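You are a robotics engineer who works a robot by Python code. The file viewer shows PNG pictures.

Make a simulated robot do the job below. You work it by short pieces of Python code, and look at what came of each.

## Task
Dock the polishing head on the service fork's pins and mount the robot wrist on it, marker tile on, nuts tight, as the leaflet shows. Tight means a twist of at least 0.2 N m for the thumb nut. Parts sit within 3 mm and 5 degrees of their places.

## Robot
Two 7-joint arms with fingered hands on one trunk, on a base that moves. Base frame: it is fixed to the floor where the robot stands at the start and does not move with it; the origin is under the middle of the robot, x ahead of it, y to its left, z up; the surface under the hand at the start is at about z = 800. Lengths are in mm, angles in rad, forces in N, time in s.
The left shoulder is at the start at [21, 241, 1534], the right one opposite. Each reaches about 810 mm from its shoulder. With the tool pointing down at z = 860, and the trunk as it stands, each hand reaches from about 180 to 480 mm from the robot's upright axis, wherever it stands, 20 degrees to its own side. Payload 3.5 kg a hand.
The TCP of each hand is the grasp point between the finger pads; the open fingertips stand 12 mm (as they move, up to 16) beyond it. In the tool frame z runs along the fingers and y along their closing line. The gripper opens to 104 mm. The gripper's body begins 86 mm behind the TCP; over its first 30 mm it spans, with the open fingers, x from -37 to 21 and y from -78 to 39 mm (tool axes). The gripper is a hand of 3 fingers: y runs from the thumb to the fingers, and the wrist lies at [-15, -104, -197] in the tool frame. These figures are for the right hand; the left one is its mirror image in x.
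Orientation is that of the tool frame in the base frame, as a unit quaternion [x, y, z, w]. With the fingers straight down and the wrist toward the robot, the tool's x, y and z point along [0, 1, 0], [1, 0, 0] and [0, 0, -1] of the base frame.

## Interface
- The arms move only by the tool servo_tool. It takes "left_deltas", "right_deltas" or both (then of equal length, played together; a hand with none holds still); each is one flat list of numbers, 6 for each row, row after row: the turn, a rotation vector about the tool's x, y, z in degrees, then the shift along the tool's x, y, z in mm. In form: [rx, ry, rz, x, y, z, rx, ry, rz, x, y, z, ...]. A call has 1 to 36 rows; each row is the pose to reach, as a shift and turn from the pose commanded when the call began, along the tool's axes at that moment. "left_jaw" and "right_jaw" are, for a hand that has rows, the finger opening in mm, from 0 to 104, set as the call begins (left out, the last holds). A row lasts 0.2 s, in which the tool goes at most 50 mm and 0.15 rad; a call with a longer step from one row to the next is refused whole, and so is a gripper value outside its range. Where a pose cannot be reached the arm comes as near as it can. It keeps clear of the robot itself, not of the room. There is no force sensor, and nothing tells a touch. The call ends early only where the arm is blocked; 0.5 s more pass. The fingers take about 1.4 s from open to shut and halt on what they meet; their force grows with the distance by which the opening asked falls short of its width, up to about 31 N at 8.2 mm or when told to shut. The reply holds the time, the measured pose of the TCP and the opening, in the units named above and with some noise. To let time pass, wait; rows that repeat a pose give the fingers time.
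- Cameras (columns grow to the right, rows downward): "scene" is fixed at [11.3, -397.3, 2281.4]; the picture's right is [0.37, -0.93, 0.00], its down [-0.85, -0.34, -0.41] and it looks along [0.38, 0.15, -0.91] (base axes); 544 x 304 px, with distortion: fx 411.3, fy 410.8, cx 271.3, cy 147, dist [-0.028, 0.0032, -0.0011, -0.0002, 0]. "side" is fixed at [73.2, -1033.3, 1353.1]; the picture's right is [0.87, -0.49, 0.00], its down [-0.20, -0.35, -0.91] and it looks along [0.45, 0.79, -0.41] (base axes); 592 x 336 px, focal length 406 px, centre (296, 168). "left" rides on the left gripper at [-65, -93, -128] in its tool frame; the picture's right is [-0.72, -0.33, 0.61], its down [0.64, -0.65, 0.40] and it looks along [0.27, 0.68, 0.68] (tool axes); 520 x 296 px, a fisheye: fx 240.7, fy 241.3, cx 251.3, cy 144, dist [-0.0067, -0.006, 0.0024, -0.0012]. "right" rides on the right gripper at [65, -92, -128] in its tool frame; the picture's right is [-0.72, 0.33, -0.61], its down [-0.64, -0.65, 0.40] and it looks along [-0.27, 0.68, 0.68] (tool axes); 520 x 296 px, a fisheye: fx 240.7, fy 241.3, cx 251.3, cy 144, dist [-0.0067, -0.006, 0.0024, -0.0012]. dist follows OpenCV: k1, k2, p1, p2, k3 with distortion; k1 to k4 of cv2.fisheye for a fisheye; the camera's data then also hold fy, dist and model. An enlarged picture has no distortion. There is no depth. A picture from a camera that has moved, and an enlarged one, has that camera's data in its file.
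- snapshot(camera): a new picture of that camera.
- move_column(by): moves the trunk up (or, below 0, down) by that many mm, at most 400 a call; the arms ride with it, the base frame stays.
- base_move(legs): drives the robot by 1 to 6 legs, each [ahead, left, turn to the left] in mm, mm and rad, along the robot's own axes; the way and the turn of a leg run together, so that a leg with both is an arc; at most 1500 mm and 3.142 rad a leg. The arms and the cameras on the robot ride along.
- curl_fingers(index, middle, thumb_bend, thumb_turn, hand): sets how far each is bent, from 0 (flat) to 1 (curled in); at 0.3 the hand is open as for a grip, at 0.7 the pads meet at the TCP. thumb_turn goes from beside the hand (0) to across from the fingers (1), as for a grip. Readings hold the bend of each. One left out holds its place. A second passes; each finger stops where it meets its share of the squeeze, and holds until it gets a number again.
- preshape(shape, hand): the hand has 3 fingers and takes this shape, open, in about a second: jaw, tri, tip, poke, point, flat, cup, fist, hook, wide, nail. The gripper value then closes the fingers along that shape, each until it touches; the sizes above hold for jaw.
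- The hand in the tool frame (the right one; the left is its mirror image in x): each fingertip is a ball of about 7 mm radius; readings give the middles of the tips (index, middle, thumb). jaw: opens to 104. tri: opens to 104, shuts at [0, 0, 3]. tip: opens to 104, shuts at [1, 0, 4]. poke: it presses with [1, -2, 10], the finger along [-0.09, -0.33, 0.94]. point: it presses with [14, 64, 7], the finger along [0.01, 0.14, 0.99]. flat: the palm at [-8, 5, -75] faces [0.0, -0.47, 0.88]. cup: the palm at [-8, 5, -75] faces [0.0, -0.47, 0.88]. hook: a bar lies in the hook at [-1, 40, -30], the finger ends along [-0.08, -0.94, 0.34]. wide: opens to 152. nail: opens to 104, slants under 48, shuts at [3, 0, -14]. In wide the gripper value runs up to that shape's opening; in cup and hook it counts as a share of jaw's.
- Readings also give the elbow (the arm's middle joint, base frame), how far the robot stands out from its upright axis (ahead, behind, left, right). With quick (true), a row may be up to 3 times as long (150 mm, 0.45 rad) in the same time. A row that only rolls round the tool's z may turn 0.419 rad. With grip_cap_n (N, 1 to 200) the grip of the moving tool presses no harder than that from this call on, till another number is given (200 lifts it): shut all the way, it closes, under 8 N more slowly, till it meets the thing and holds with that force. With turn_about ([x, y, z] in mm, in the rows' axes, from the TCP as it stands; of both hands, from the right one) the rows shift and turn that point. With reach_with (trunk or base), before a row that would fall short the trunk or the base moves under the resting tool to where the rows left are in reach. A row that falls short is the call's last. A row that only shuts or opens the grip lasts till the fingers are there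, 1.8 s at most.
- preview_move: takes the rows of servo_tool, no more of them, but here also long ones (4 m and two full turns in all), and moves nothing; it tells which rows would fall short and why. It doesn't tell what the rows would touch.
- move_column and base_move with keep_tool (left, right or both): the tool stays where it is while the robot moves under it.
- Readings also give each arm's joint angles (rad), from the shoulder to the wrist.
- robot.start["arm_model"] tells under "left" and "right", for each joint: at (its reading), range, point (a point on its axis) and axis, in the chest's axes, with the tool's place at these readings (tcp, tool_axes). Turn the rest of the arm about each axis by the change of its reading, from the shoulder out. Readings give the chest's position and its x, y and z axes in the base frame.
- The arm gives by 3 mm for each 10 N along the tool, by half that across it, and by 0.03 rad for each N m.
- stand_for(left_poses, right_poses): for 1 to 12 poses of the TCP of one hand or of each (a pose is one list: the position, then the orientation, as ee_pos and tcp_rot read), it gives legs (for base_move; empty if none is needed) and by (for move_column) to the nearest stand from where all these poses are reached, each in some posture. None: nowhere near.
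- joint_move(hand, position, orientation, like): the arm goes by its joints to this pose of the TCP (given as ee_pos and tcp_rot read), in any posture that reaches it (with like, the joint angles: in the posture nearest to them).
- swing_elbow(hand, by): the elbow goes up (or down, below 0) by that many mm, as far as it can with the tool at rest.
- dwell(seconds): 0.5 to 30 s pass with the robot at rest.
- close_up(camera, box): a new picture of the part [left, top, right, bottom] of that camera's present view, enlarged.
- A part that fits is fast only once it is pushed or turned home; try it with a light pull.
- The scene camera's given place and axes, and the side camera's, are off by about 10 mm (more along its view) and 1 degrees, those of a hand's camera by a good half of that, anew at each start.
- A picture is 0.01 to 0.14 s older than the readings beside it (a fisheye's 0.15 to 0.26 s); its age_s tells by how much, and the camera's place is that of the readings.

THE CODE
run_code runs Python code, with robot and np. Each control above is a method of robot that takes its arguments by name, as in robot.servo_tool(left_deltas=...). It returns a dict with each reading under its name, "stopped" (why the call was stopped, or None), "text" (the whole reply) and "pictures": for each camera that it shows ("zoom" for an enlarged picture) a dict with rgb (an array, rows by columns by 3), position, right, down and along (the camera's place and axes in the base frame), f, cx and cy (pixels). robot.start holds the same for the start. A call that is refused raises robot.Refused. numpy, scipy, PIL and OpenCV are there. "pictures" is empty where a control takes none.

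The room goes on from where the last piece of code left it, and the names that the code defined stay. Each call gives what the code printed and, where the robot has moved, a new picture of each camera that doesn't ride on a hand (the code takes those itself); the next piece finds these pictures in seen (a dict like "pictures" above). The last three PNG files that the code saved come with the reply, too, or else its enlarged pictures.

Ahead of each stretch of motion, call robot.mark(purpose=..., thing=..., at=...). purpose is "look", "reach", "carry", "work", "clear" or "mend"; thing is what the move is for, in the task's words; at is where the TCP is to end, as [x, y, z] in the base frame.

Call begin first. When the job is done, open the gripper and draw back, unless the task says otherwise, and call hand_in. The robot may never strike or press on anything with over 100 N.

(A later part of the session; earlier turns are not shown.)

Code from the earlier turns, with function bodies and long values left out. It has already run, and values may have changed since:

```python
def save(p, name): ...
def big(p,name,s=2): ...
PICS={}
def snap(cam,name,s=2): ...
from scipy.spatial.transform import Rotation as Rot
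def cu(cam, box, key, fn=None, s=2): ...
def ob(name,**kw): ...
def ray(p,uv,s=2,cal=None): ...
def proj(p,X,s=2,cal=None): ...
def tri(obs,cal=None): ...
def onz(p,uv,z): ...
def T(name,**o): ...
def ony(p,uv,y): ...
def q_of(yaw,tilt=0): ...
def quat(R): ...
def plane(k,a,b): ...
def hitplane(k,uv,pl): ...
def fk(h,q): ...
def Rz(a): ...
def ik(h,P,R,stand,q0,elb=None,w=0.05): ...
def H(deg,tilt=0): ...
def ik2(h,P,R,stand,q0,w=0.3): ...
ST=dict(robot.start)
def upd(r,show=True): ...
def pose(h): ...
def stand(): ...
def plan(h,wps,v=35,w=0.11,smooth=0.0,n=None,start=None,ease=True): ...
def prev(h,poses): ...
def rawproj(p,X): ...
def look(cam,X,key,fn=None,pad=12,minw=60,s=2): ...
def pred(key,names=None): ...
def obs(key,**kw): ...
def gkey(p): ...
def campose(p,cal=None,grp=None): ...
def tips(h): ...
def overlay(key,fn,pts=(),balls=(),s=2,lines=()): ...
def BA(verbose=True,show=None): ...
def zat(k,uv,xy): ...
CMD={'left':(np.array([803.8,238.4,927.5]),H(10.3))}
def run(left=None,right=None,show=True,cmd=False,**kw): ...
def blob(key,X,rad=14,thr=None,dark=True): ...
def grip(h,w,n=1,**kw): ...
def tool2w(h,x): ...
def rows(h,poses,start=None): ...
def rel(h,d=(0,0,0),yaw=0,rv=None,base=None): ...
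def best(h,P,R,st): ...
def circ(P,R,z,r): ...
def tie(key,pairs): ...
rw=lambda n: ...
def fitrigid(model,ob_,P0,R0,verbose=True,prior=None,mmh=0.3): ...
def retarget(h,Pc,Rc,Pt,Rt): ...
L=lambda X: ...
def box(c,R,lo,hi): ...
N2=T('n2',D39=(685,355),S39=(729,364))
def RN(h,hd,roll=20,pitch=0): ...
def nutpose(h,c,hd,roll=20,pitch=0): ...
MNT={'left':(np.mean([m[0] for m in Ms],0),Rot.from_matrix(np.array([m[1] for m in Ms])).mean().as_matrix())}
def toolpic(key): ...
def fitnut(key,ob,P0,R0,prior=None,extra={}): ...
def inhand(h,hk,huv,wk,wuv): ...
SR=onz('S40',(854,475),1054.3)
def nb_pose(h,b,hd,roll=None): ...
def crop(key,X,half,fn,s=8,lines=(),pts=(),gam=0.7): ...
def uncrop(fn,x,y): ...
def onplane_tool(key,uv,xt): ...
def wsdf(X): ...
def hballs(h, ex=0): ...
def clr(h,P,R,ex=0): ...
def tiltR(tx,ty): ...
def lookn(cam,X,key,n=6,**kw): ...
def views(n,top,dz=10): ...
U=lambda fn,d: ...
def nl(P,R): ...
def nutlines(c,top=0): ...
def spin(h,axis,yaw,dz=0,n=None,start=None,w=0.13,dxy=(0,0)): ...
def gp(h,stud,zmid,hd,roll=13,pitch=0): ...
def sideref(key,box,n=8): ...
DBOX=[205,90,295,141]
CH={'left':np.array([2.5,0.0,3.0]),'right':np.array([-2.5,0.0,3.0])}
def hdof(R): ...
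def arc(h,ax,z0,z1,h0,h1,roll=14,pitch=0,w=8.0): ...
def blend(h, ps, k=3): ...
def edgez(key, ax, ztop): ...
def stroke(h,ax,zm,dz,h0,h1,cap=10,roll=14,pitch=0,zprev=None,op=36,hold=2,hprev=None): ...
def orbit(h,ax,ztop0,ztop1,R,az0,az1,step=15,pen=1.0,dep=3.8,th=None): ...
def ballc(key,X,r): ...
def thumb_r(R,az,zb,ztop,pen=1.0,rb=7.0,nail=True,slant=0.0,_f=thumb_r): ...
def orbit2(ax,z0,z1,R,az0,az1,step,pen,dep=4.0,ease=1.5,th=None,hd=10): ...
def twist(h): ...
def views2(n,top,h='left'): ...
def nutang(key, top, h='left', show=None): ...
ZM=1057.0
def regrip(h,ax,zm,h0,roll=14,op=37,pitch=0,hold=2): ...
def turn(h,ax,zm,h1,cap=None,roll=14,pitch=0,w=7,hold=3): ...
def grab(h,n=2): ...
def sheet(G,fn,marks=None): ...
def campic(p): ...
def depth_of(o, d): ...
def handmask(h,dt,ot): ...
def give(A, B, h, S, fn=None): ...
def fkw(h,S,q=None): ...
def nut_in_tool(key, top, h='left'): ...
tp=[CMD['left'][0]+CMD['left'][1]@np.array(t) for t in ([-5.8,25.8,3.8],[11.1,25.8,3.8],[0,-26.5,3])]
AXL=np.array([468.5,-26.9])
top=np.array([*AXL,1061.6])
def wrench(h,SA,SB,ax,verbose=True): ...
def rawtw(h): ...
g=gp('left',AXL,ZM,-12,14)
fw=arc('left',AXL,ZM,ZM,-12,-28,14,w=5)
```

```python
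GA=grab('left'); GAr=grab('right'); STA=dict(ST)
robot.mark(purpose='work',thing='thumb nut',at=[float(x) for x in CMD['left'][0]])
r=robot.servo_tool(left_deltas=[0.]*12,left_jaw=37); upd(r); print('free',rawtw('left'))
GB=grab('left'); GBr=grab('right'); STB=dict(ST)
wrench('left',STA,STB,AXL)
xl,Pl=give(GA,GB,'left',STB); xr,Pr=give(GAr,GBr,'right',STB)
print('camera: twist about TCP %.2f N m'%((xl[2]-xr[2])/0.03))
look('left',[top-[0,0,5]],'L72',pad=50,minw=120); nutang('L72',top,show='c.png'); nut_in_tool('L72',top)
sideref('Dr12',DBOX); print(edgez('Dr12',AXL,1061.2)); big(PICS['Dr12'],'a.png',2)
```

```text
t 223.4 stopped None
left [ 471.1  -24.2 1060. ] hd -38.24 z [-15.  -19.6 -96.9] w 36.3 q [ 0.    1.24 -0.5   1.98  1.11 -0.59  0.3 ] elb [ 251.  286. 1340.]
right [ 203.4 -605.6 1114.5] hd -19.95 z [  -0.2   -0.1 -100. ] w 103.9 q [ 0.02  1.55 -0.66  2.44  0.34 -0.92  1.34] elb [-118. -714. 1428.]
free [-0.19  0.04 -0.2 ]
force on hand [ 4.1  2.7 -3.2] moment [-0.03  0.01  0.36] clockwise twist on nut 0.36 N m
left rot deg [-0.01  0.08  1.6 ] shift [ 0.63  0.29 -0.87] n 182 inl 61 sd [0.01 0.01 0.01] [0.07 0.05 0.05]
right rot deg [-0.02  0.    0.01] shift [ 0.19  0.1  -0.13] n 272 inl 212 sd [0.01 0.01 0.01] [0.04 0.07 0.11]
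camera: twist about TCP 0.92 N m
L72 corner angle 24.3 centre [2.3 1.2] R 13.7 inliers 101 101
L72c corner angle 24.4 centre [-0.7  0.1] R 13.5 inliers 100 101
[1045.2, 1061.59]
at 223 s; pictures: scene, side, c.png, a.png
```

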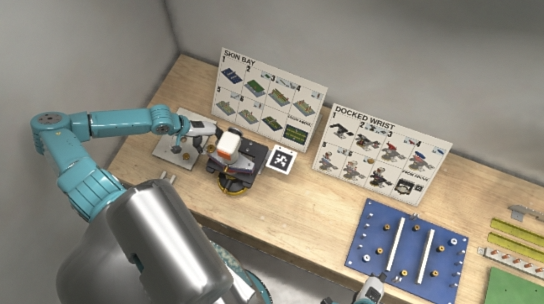

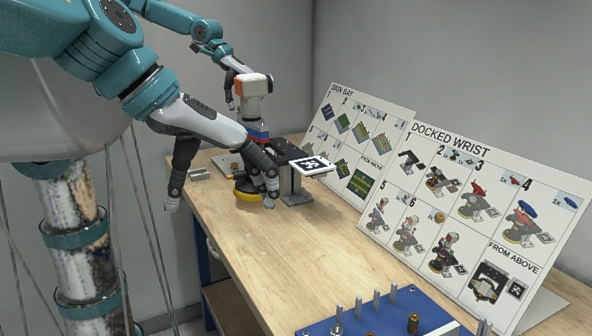

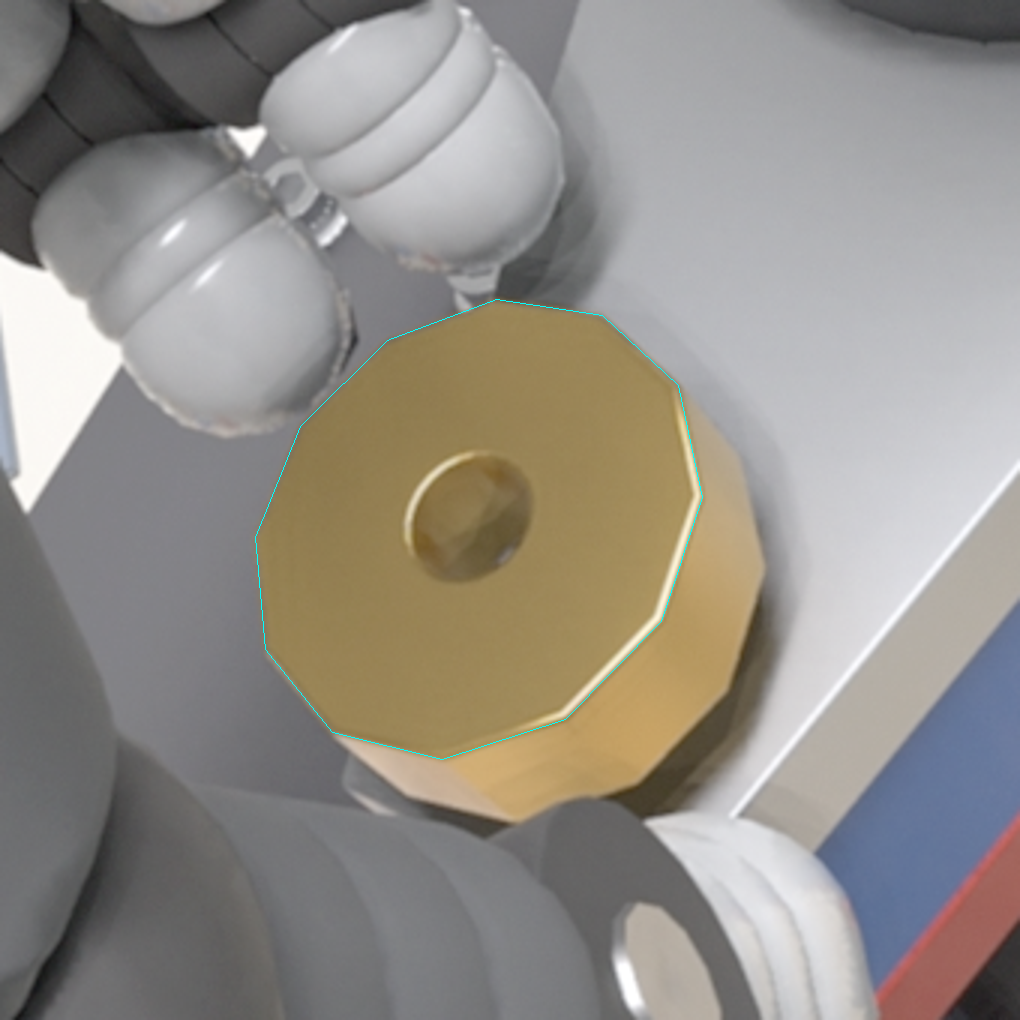

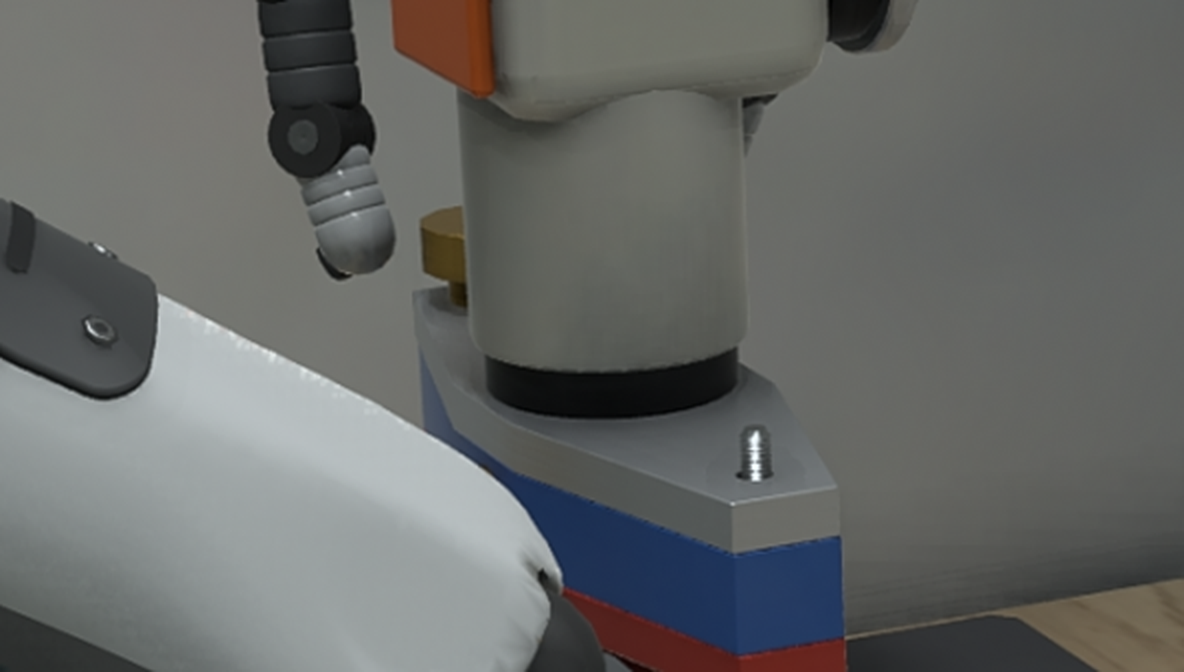

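```python
print(np.round(np.array(STA['left_joint angles'])-STB['left_joint angles'],4))
CMD['left']=(CMD['left'][0]+[0.6,0.0,0],CMD['left'][1])
regrip('left',AXL,ZM,-2,hold=0); SF=dict(ST); print('free',rawtw('left'))
turn('left',AXL,ZM,-29,cap=26,w=5); print('loaded',rawtw('left'))
look('left',[top-[0,0,5]],'L73',pad=50,minw=120); nutang('L73',top,show='c.png'); nut_in_tool('L73',top)
```

```text
[-0.01 -0.    0.    0.   -0.01  0.    0.02]
open: stopped None err [-0.   0.5  0.9]
free [-0.15 -0.02  0.13]
t 227.9 stopped None hd -28.9
pos err [ 1.5  2.  -0.9] rot err deg [ 0.31 -0.08  0.13] -> about z 0.07 N m [[-6.7, 16.8, 4.9], [11.7, 11.9, 1.7], [-4.4, -16.7, 2.8]] [0.62, 0.67, 0.63, 1.0]
loaded [ 0.32 -0.09  0.19]
L73 corner angle 19.0 centre [ 1.5 -0.2] R 13.5 inliers 87 101
L73c corner angle 18.9 centre [-0.9 -2.1] R 13.4 inliers 89 101
at 228 s; pictures: scene, side, c.png
```

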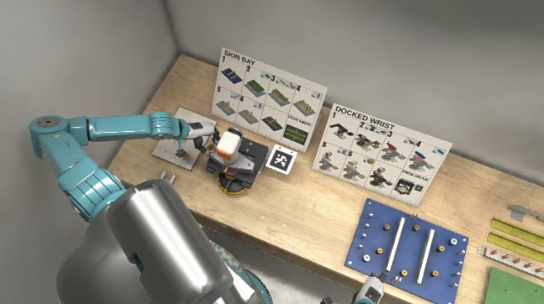

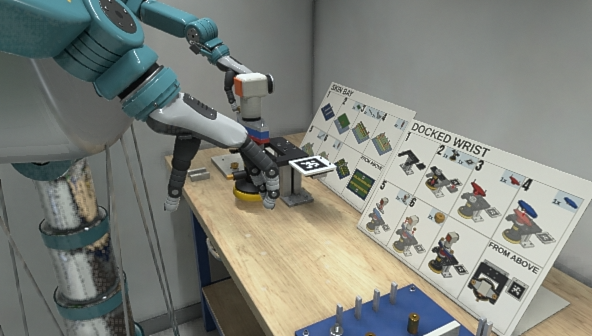

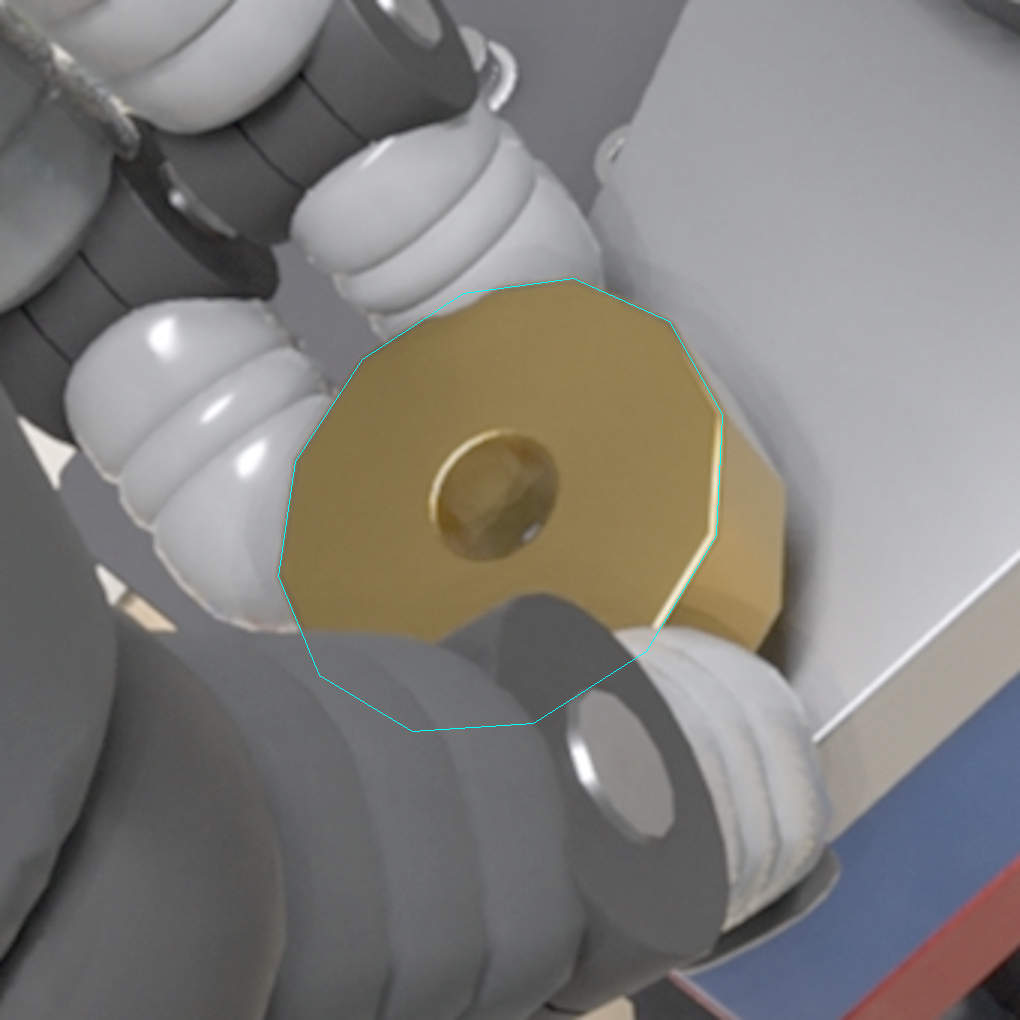

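```python
fw=arc('left',AXL,ZM,ZM,-29,-42,14,w=5)
print(clr('left',*fw[-1],7))
robot.mark(purpose='work',thing='thumb nut',at=[float(x) for x in fw[-1][0]])
run(left=fw+[fw[-1]]*2,cmd=True); twist('left'); print('loaded',rawtw('left'))
look('left',[top-[0,0,5]],'L74',pad=50,minw=120); nutang('L74',top,show='c.png'); nut_in_tool('L74',top)
GA=grab('left'); GAr=grab('right'); STA=dict(ST)
```

```text
(np.float64(7.0), np.int64(9))
t 229.2 stopped None
left [ 469.5  -25.7 1059.3] hd -41.58 z [-16.1 -17.9 -97.1] w 14.9 q [ 0.07  1.26 -0.56  1.96  1.21 -0.58  0.18] elb [ 259.  282. 1347.]
right [ 203.2 -605.5 1114.6] hd -19.95 z [  -0.2   -0.1 -100. ] w 103.9 q [ 0.02  1.55 -0.66  2.44  0.35 -0.92  1.34] elb [-118. -714. 1428.]
pos err [ 0.2  0.3 -0.5] rot err deg [0.11 0.03 0.42] -> about z 0.24 N m [[-5.5, 15.9, 3.4], [11.8, 12.7, 1.4], [-2.7, -16.9, 3.0]] [0.62, 0.66, 0.63, 1.0]
loaded [ 0.13 -0.08  0.35]
L74 corner angle 14.4 centre [ 2.5 -0.4] R 13.6 inliers 76 101
L74c corner angle 14.6 centre [ 0.5 -0.5] R 13.4 inliers 78 101
at 229 s; pictures: scene, side, c.png
```

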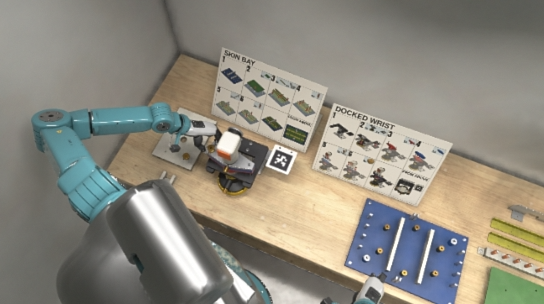

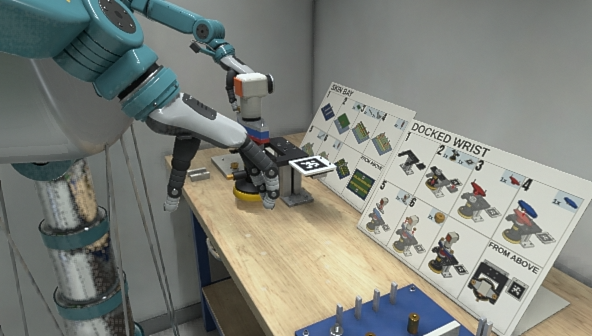

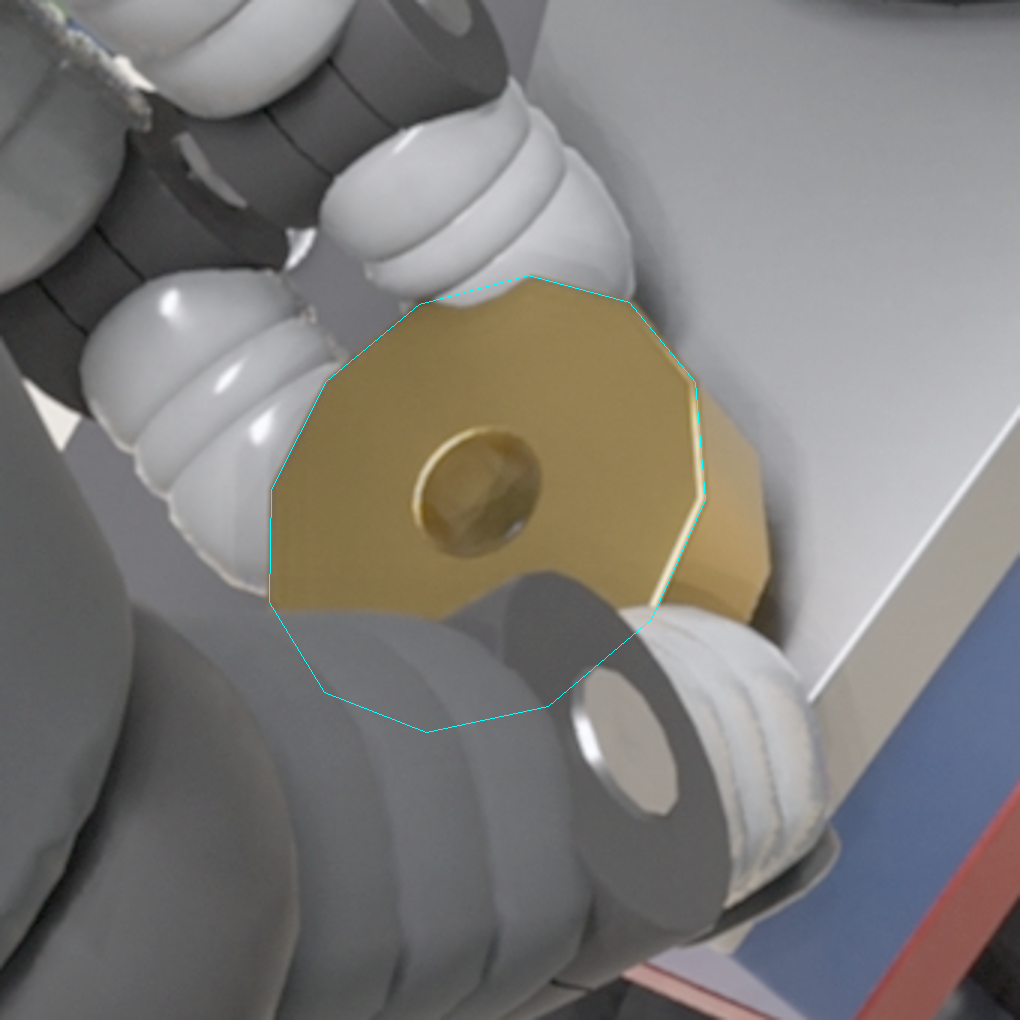

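```python
robot.mark(purpose='clear',thing='thumb nut',at=[float(x) for x in CMD['left'][0]])
r=robot.servo_tool(left_deltas=[0.]*18,left_jaw=38); upd(r); print('free',rawtw('left'))
GB=grab('left'); GBr=grab('right'); STB=dict(ST)
wrench('left',STA,STB,AXL); print((np.array(STA['left_joint angles'])-STB['left_joint angles'])*1000)
xl,Pl=give(GA,GB,'left',STB); xr,Pr=give(GAr,GBr,'right',STB)
print('camera: twist about TCP %.2f N m'%((xl[2]-xr[2])/0.03))
look('left',[top-[0,0,5]],'L75',pad=50,minw=120); nutang('L75',top); nut_in_tool('L75',top)
lookn('scene',[N2],'S75',n=2,pad=10,minw=90); lookn('side',[N2],'D75',n=2,pad=10,minw=90)
overlay('S75','a.png',lines=nutlines(N2)); overlay('D75','b.png',lines=nutlines(N2))
```

```text
t 230.8 stopped None
left [ 469.6  -26.2 1059.3] hd -42.12 z [-16.6 -17.8 -97. ] w 37.2 q [ 0.07  1.26 -0.57  1.96  1.22 -0.58  0.17] elb [ 259.  282. 1347.]
right [ 203.4 -605.7 1114.5] hd -19.95 z [  -0.2   -0.1 -100. ] w 103.9 q [ 0.02  1.55 -0.66  2.44  0.35 -0.92  1.34] elb [-118. -714. 1428.]
free [ 0.17  0.1  -0.07]
force on hand [5.  1.1 1.4] moment [-0.02 -0.09  0.25] clockwise twist on nut 0.24 N m
[ -3.   2.   2.   3. -12.   4.  16.]
left rot deg [ 0.   -0.1   0.34] shift [-0.13  0.69 -0.02] n 279 inl 209 sd [0.   0.01 0.  ] [0.04 0.02 0.02]
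right rot deg [-0.01 -0.   -0.01] shift [-0.22  0.16  0.19] n 278 inl 241 sd [0.01 0.01 0.01] [0.04 0.06 0.09]
camera: twist about TCP 0.20 N m
L75 corner angle 14.7 centre [1.7 1.6] R 13.4 inliers 93 101
L75c corner angle 14.8 centre [0.4 0.1] R 13.5 inliers 93 101
at 231 s; pictures: scene, side, a.png, b.png
```

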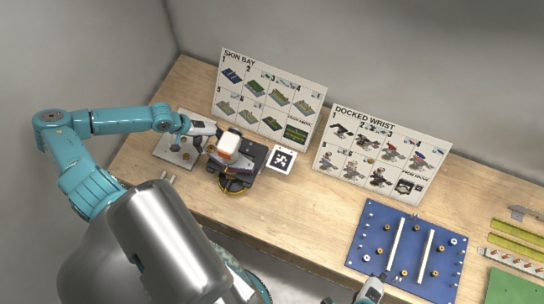

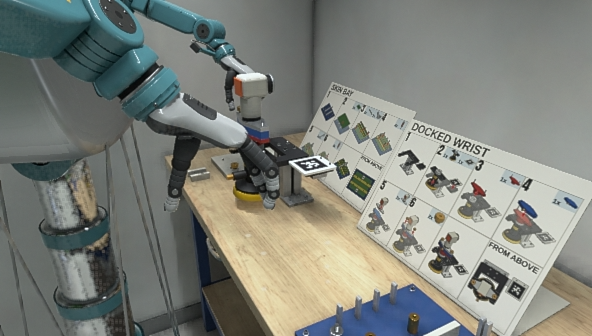

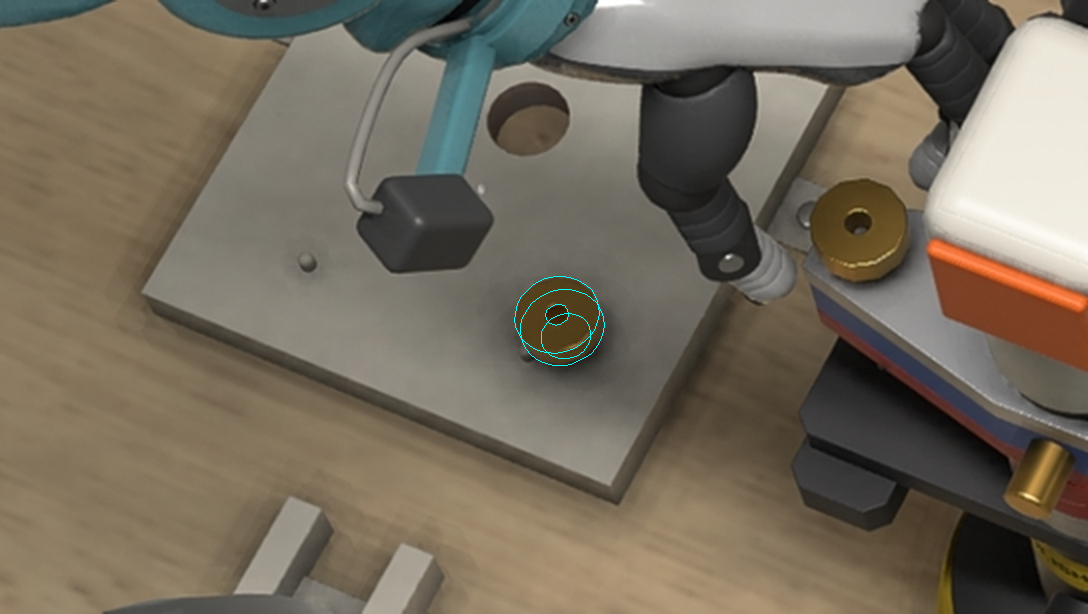

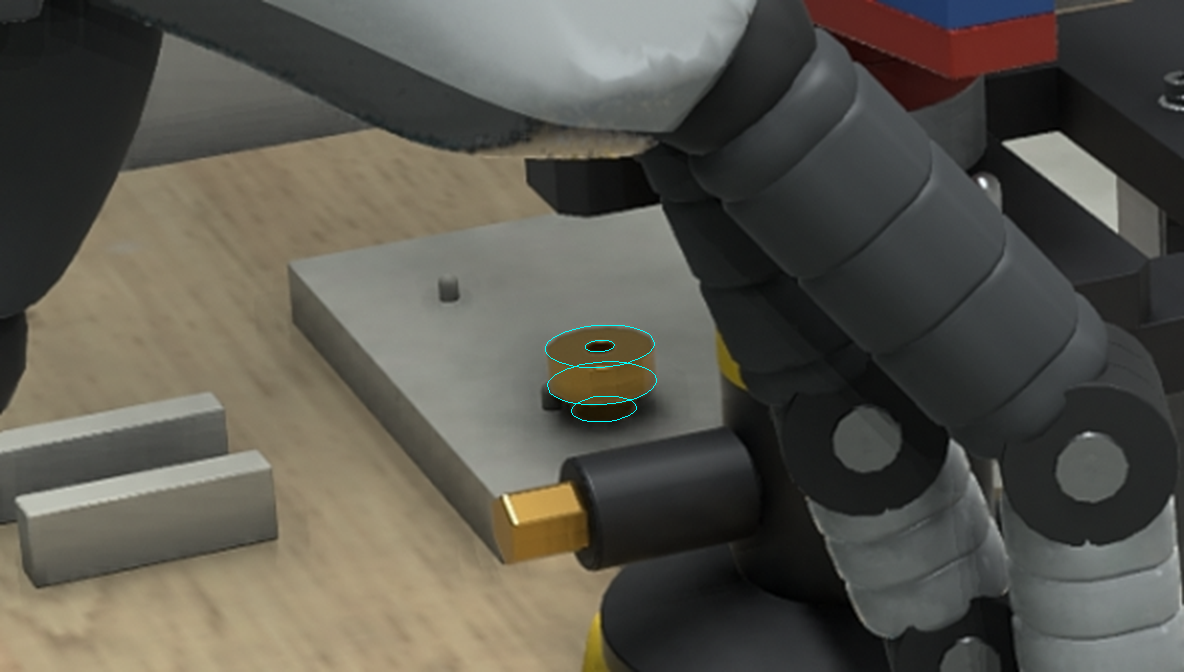

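```python
CH['left']=np.array([0.0,0,3.0])
regrip('left',AXL,ZM,0,hold=0,op=38); print('free',rawtw('left'))
fw=arc('left',AXL,ZM,ZM,0,-24,14,w=5); n=len(fw)
fw=[(P-R@np.array([1.0*(i+1)/n,0,0]),R) for i,(P,R) in enumerate(fw)]
robot.mark(purpose='work',thing='thumb nut',at=[float(x) for x in fw[-1][0]])
run(left=[CMD['left']]*6+fw,cmd=True,left_jaw=0,grip_cap_n=200); twist('left'); print('loaded',rawtw('left'))
look('left',[top-[0,0,5]],'L76',pad=50,minw=120); nutang('L76',top,show='c.png'); nut_in_tool('L76',top)
```

```text
open: stopped None err [0.8 1.1 1.1]
free [ 0.14  0.13 -0.15]
t 236.2 stopped None
left [ 469.1  -25.2 1060.9] hd -23.66 z [ -9.3 -22.  -97.1] w 16.1 q [-0.11  1.21 -0.42  2.09  0.68 -0.67  0.84] elb [ 234.  287. 1333.]
right [ 203.7 -605.  1114.7] hd -19.95 z [  -0.    -0.3 -100. ] w 103.9 q [ 0.02  1.54 -0.67  2.44  0.34 -0.92  1.34] elb [-118. -714. 1428.]
pos err [0.7 1.9 0.7] rot err deg [ 0.09 -0.21  0.34] -> about z 0.20 N m [[-1.2, 17.0, 4.2], [11.5, 13.4, 1.8], [-5.2, -16.0, 3.3]] [0.62, 0.67, 0.63, 0.99]
loaded [ 0.03 -0.19  0.35]
L76 corner angle 14.4 centre [1.7 0.3] R 13.4 inliers 75 101
L76c corner angle 14.5 centre [-0.1 -1.8] R 13.4 inliers 74 97
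at 236 s; pictures: scene, side, c.png
```

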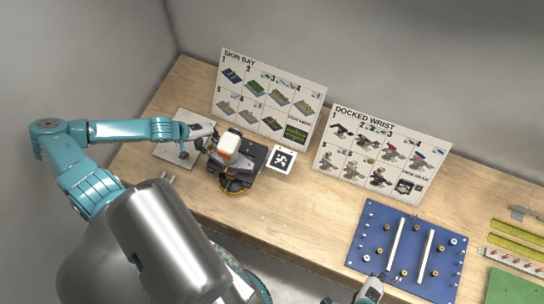

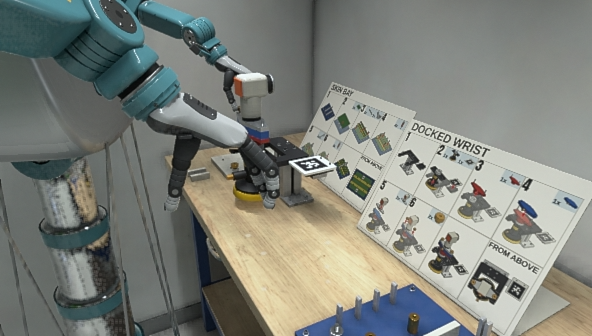

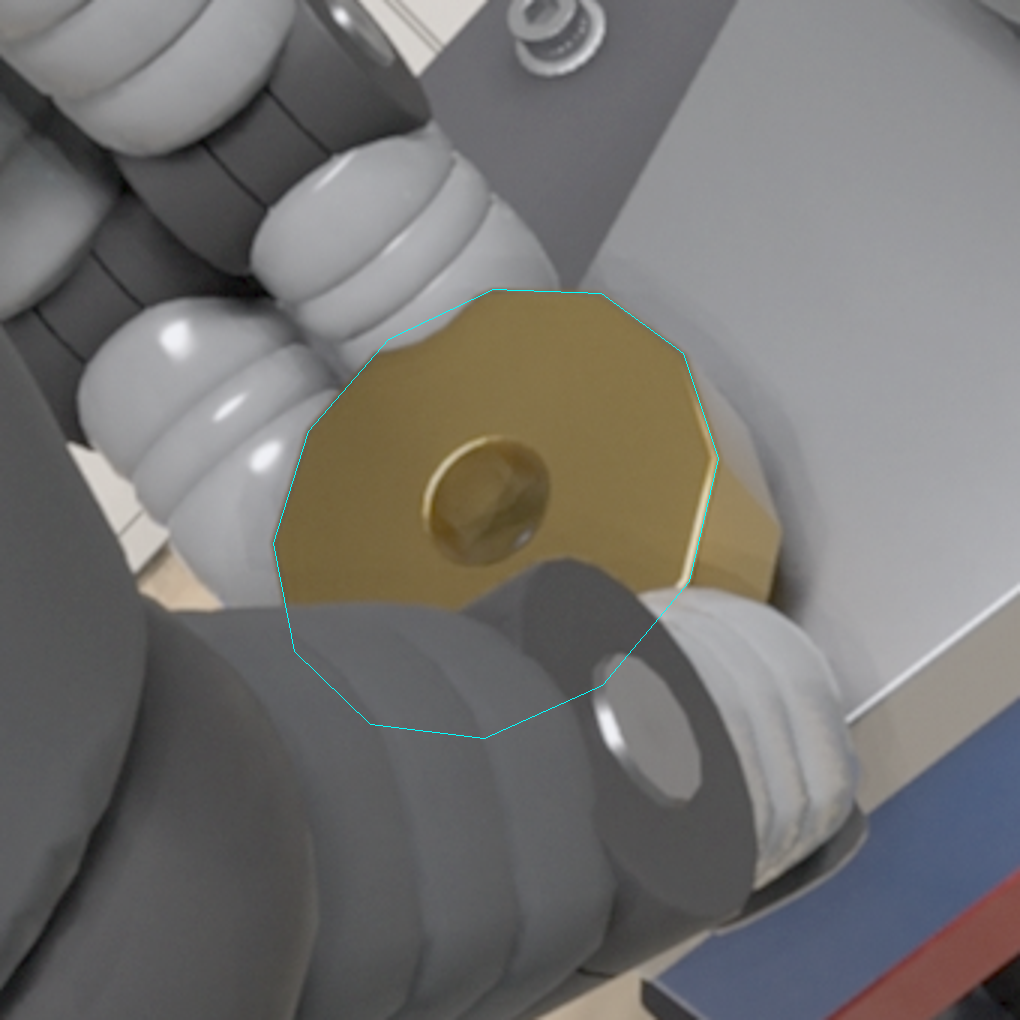

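```python
CH['left']=np.array([1.0,0,3.0])
turn('left',AXL,ZM,-34,w=4); print('loaded',rawtw('left'))
look('left',[top-[0,0,5]],'L77',pad=50,minw=120); nutang('L77',top,show='c.png'); nut_in_tool('L77',top)
STA=dict(ST)
```

```text
t 237.5 stopped None hd -33.8
pos err [-2.1 -1.7  0.6] rot err deg [-0.61  0.26  0.19] -> about z 0.11 N m [[-6.0, 13.6, 3.2], [10.8, 17.0, 4.1], [-0.7, -15.4, 1.7]] [0.66, 0.62, 0.62, 1.0]
loaded [-0.51  0.1   0.16]
L77 corner angle 8.1 centre [2.  1.1] R 13.5 inliers 62 98
L77c corner angle 8.3 centre [2.2 3. ] R 13.4 inliers 64 101
at 237 s; pictures: scene, side, c.png
```

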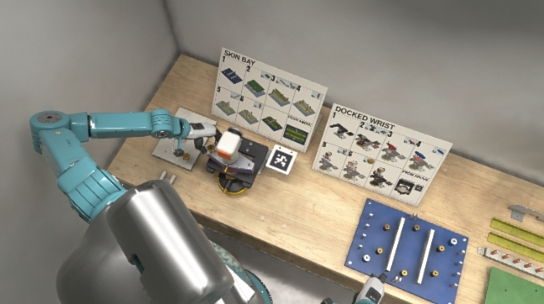

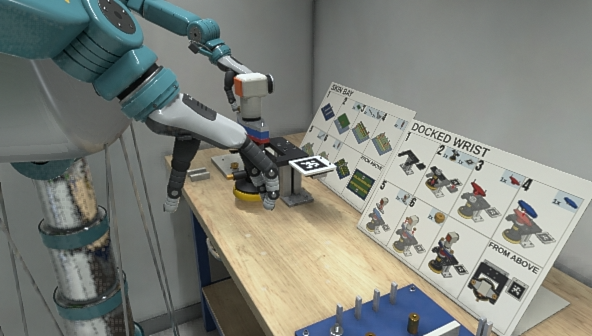

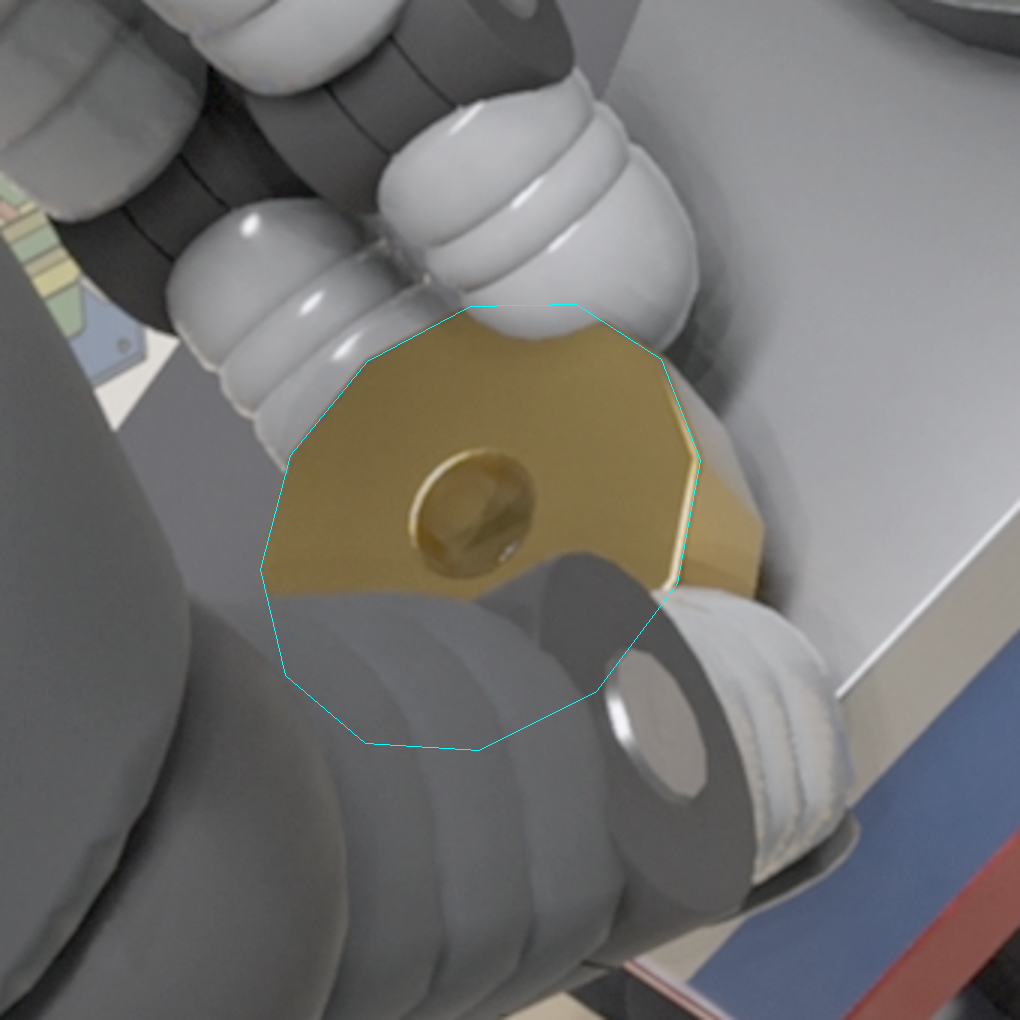

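```python
print(stand())
CH['left']=np.array([1.5,0,3.0])
qs=[np.array(ST['left_joint angles']),np.array([-0.2,0.5,-0.2,2.2,0.1,-1.4,1.0]),np.array([0.2,0.4,-0.3,1.2,0.2,-0.9,0.5]),np.array([0.4,0.8,-0.8,1.8,0.5,-1.0,0.5])]
def reach(h,P,R,st):
    b=None
    for q0 in qs:
        q,e,pts_,m=ik2(h,P,R,st,q0)
        if e<1 and (b is None or m>b[2]): b=(q,pts_,m)
    return b
for col in (-80,-120,-160):
    st=(29,-191,-0.35,col); out=[]
    for roll in (-8,0):
        for hd in (-30,-10,10):
            b=reach('left',*gp('left',N2,830.3,hd,roll),st); out.append((roll,hd,None if b is None else (round(b[2],2),round(b[0][3],2))))
    print('pick',col,out)
    out=[]
    for roll in (-8,0):
        for hd in (-45,-25,-10,10):
            b=reach('left',*gp('left',SR,1057,hd,roll),st); out.append((roll,hd,None if b is None else round(b[2],2)))
    print('stud',col,out)
for roll in (-14,-10,-6,-3,0):
    print(roll,[(hd,float(clr('left',*gp('left',SR,1057,hd,roll),6)[0])) for hd in (25,15,5,-5,-15,-25,-35,-45)])
```

```text
(27.4, -191.9, np.float64(-0.35024918016203654), -78.39999999999986)
pick -80 [(-8, -30, (np.float64(1.12), np.float64(1.18))), (-8, -10, (np.float64(1.15), np.float64(1.26))), (-8, 10, (np.float64(1.13), np.float64(1.28))), (0, -30, (np.float64(1.04), np.float64(1.08))), (0, -10, (np.float64(1.1), np.float64(1.21))), (0, 10, (np.float64(1.07), np.float64(1.27)))]
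stud -80 [(-8, -45, np.float64(0.44)), (-8, -25, np.float64(0.45)), (-8, -10, np.float64(0.44)), (-8, 10, np.float64(0.31)), (0, -45, np.float64(0.47)), (0, -25, np.float64(0.43)), (0, -10, np.float64(0.45)), (0, 10, np.float64(0.39))]
pick -120 [(-8, -30, (np.float64(1.06), np.float64(1.4))), (-8, -10, (np.float64(1.04), np.float64(1.47))), (-8, 10, (np.float64(1.03), np.float64(1.49))), (0, -30, (np.float64(1.21), np.float64(1.3))), (0, -10, (np.float64(1.07), np.float64(1.42))), (0, 10, (np.float64(1.03), np.float64(1.48)))]
stud -120 [(-8, -45, np.float64(0.35)), (-8, -25, np.float64(0.36)), (-8, -10, np.float64(0.33)), (-8, 10, np.float64(0.22)), (0, -45, np.float64(0.39)), (0, -25, np.float64(0.35)), (0, -10, np.float64(0.36)), (0, 10, np.float64(0.28))]
pick -160 [(-8, -30, (np.float64(0.94), np.float64(1.57))), (-8, -10, (np.float64(0.87), np.float64(1.65))), (-8, 10, (np.float64(0.85), np.float64(1.66))), (0, -30, (np.float64(1.03), np.float64(1.49))), (0, -10, (np.float64(0.92), np.float64(1.6))), (0, 10, (np.float64(0.86), np.float64(1.65)))]
stud -160 [(-8, -45, np.float64(0.28)), (-8, -25, np.float64(0.29)), (-8, -10, np.float64(0.23)), (-8, 10, np.float64(0.35)), (0, -45, np.float64(0.32)), (0, -25, np.float64(0.27)), (0, -10, np.float64(0.29)), (0, 10, np.float64(0.27))]
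-14 [(25, 11.7), (15, 19.1), (5, 25.5), (-5, 30.2), (-15, 25.4), (-25, 20.1), (-35, 14.9), (-45, 10.1)]
-10 [(25, 9.3), (15, 16.6), (5, 24.2), (-5, 23.4), (-15, 18.4), (-25, 13.6), (-35, 9.2), (-45, 5.4)]
-6 [(25, 6.2), (15, 13.0), (5, 20.0), (-5, 16.1), (-15, 11.5), (-25, 7.2), (-35, 3.6), (-45, 0.6)]
-3 [(25, 3.0), (15, 9.5), (5, 15.2), (-5, 10.7), (-15, 6.2), (-25, 2.4), (-35, -0.7), (-45, -2.9)]
0 [(25, -0.1), (15, 6.1), (5, 10.1), (-5, 5.2), (-15, 1.0), (-25, -2.4), (-35, -4.9), (-45, -6.5)]
at 237 s; pictures: none, as the robot has not moved
```

```python
CH['left']=np.array([1.8,0.3,3.2])
P0_,R0_=CMD['left']
g2=gp('left',N2,830.3,-6,-10)
wps=[(P0_+R0_[:,0]*10+[0,0,12],RN('left',-31,13)),(np.array([484,78,1068.]),RN('left',-15,2)),(np.array([489,114,985.]),RN('left',-6,-10)),(g2[0]+[0,0,40],g2[1])]
ps=[CMD['left']]*2+[(P0_+R0_[:,0]*3+[0,0,4],R0_)]
ps+=plan('left',wps,v=32,w=0.11,smooth=0.45,start=ps[-1])
ps=ps[:-2]+[(g2[0]+[0,0,z],g2[1]) for z in (36,19,7,1.5,0)]
for P,R in ps:
    cam=P+R@np.array([-65,-93,-128]); print(P.round(),round(hdof(R)),'clr',clr('left',P,R,10)[0],'cam',cam.round())
r=robot.preview_move(left_deltas=rows('left',ps,CMD['left'])); print(r['text'])
```

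```text
[ 468.  -27. 1060.] -34 clr 10.6 cam [ 373.   -2. 1200.]
[ 468.  -27. 1060.] -34 clr 10.6 cam [ 373.   -2. 1200.]
[ 470.  -25. 1063.] -34 clr 12.0 cam [ 375.    1. 1203.]
[ 472.  -19. 1066.] -32 clr 18.6 cam [ 375.    2. 1206.]
[ 475.   -3. 1069.] -28 clr 36.0 cam [ 375.    7. 1208.]
[ 479.   28. 1069.] -23 clr 68.1 cam [ 375.   21. 1205.]
[ 482.   58. 1068.] -18 clr 98.9 cam [ 377.   35. 1201.]
[ 485.   82. 1055.] -14 clr 108.6 cam [ 379.   42. 1184.]
[ 486.   95. 1028.] -11 clr 102.5 cam [ 382.   40. 1151.]
[488. 108. 999.] -7 clr 99.0 cam [ 385.   38. 1116.]
[489. 114. 968.] -6 clr 100.1 cam [ 388.   38. 1083.]
[489. 114. 937.] -6 clr 109.1 cam [ 388.   38. 1051.]
[489. 115. 905.] -6 clr 111.6 cam [ 388.   39. 1020.]
[489. 115. 869.] -6 clr 122.7 cam [388.  39. 984.]
[489. 115. 852.] -6 clr 130.6 cam [388.  39. 967.]
[489. 115. 840.] -6 clr 137.1 cam [388.  39. 955.]
[489. 115. 835.] -6 clr 140.3 cam [388.  39. 949.]
[489. 115. 833.] -6 clr 141.2 cam [388.  39. 948.]
every row is in reach
left fingertips at the last pose, as now bent (base frame): [[503.0, 109.0, 829.0], [508.0, 125.0, 831.0], [473.0, 117.0, 831.0]]
at 237 s; pictures: scene, side
```

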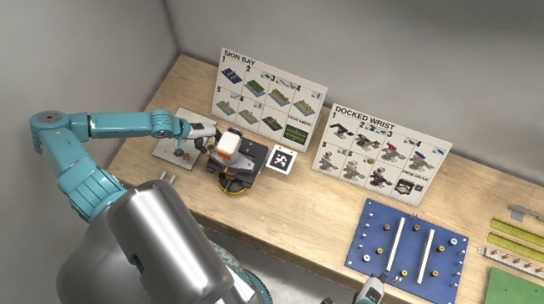

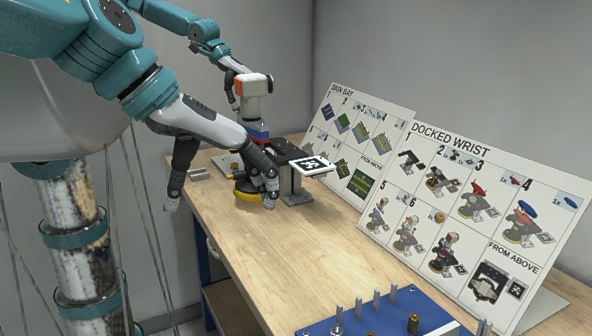

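```python
ps1=ps[:-5]+[(g2[0]+[0,0,z],g2[1]) for z in (46,30,25)]
robot.mark(purpose='reach',thing='thumb nut',at=[float(x) for x in g2[0]])
run(left=ps1,cmd=True,left_jaw=44); print(CMD['left'][0],ST['left_fingertips'])
look('left',[N2],'L80',pad=45,minw=110); nutang('L80',N2,show='c.png'); nut_in_tool('L80',N2)
lookn('scene',[top-[0,0,5]],'S80',n=4,pad=10,minw=90); nutang('S80',top); big(PICS['S80'],'b.png',2)
tp=[CMD['left'][0]+CMD['left'][1]@np.array(t) for t in ST['left_fingertips']]
lookn('side',[N2,N2+[0,0,40]],'D80',n=2,pad=10,minw=90); overlay('D80','a.png',balls=[(t,7.6) for t in tp],lines=nutlines(N2))
```

```text
t 242.1 stopped None
left [489.2 113.9 857.5] hd -6.41 z [  1.5  17.1 -98.5] w 43.5 q [-0.11  0.79 -0.53  1.41 -0.08 -0.61  1.06] elb [ 199.  220. 1231.]
right [ 205.  -605.6 1114.4] hd -20.11 z [   0.    0. -100.] w 103.9 q [ 0.02  1.54 -0.67  2.44  0.34 -0.92  1.34] elb [-118. -714. 1428.]
[489.39 114.79 858.14] [[-6.0, 28.5, 3.8], [10.9, 29.1, 3.8], [0.1, -30.1, 3.4]]
L80 corner angle 28.5 centre [1.8 2.3] R 13.4 inliers 102 101
L80c corner angle 28.4 centre [-0.6 -0.1] R 13.1 inliers 101 101
S80 corner angle 9.3 centre [-0.1  0.1] R 13.4 inliers 77 101
at 242 s; pictures: scene, side, c.png, b.png, a.png
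```

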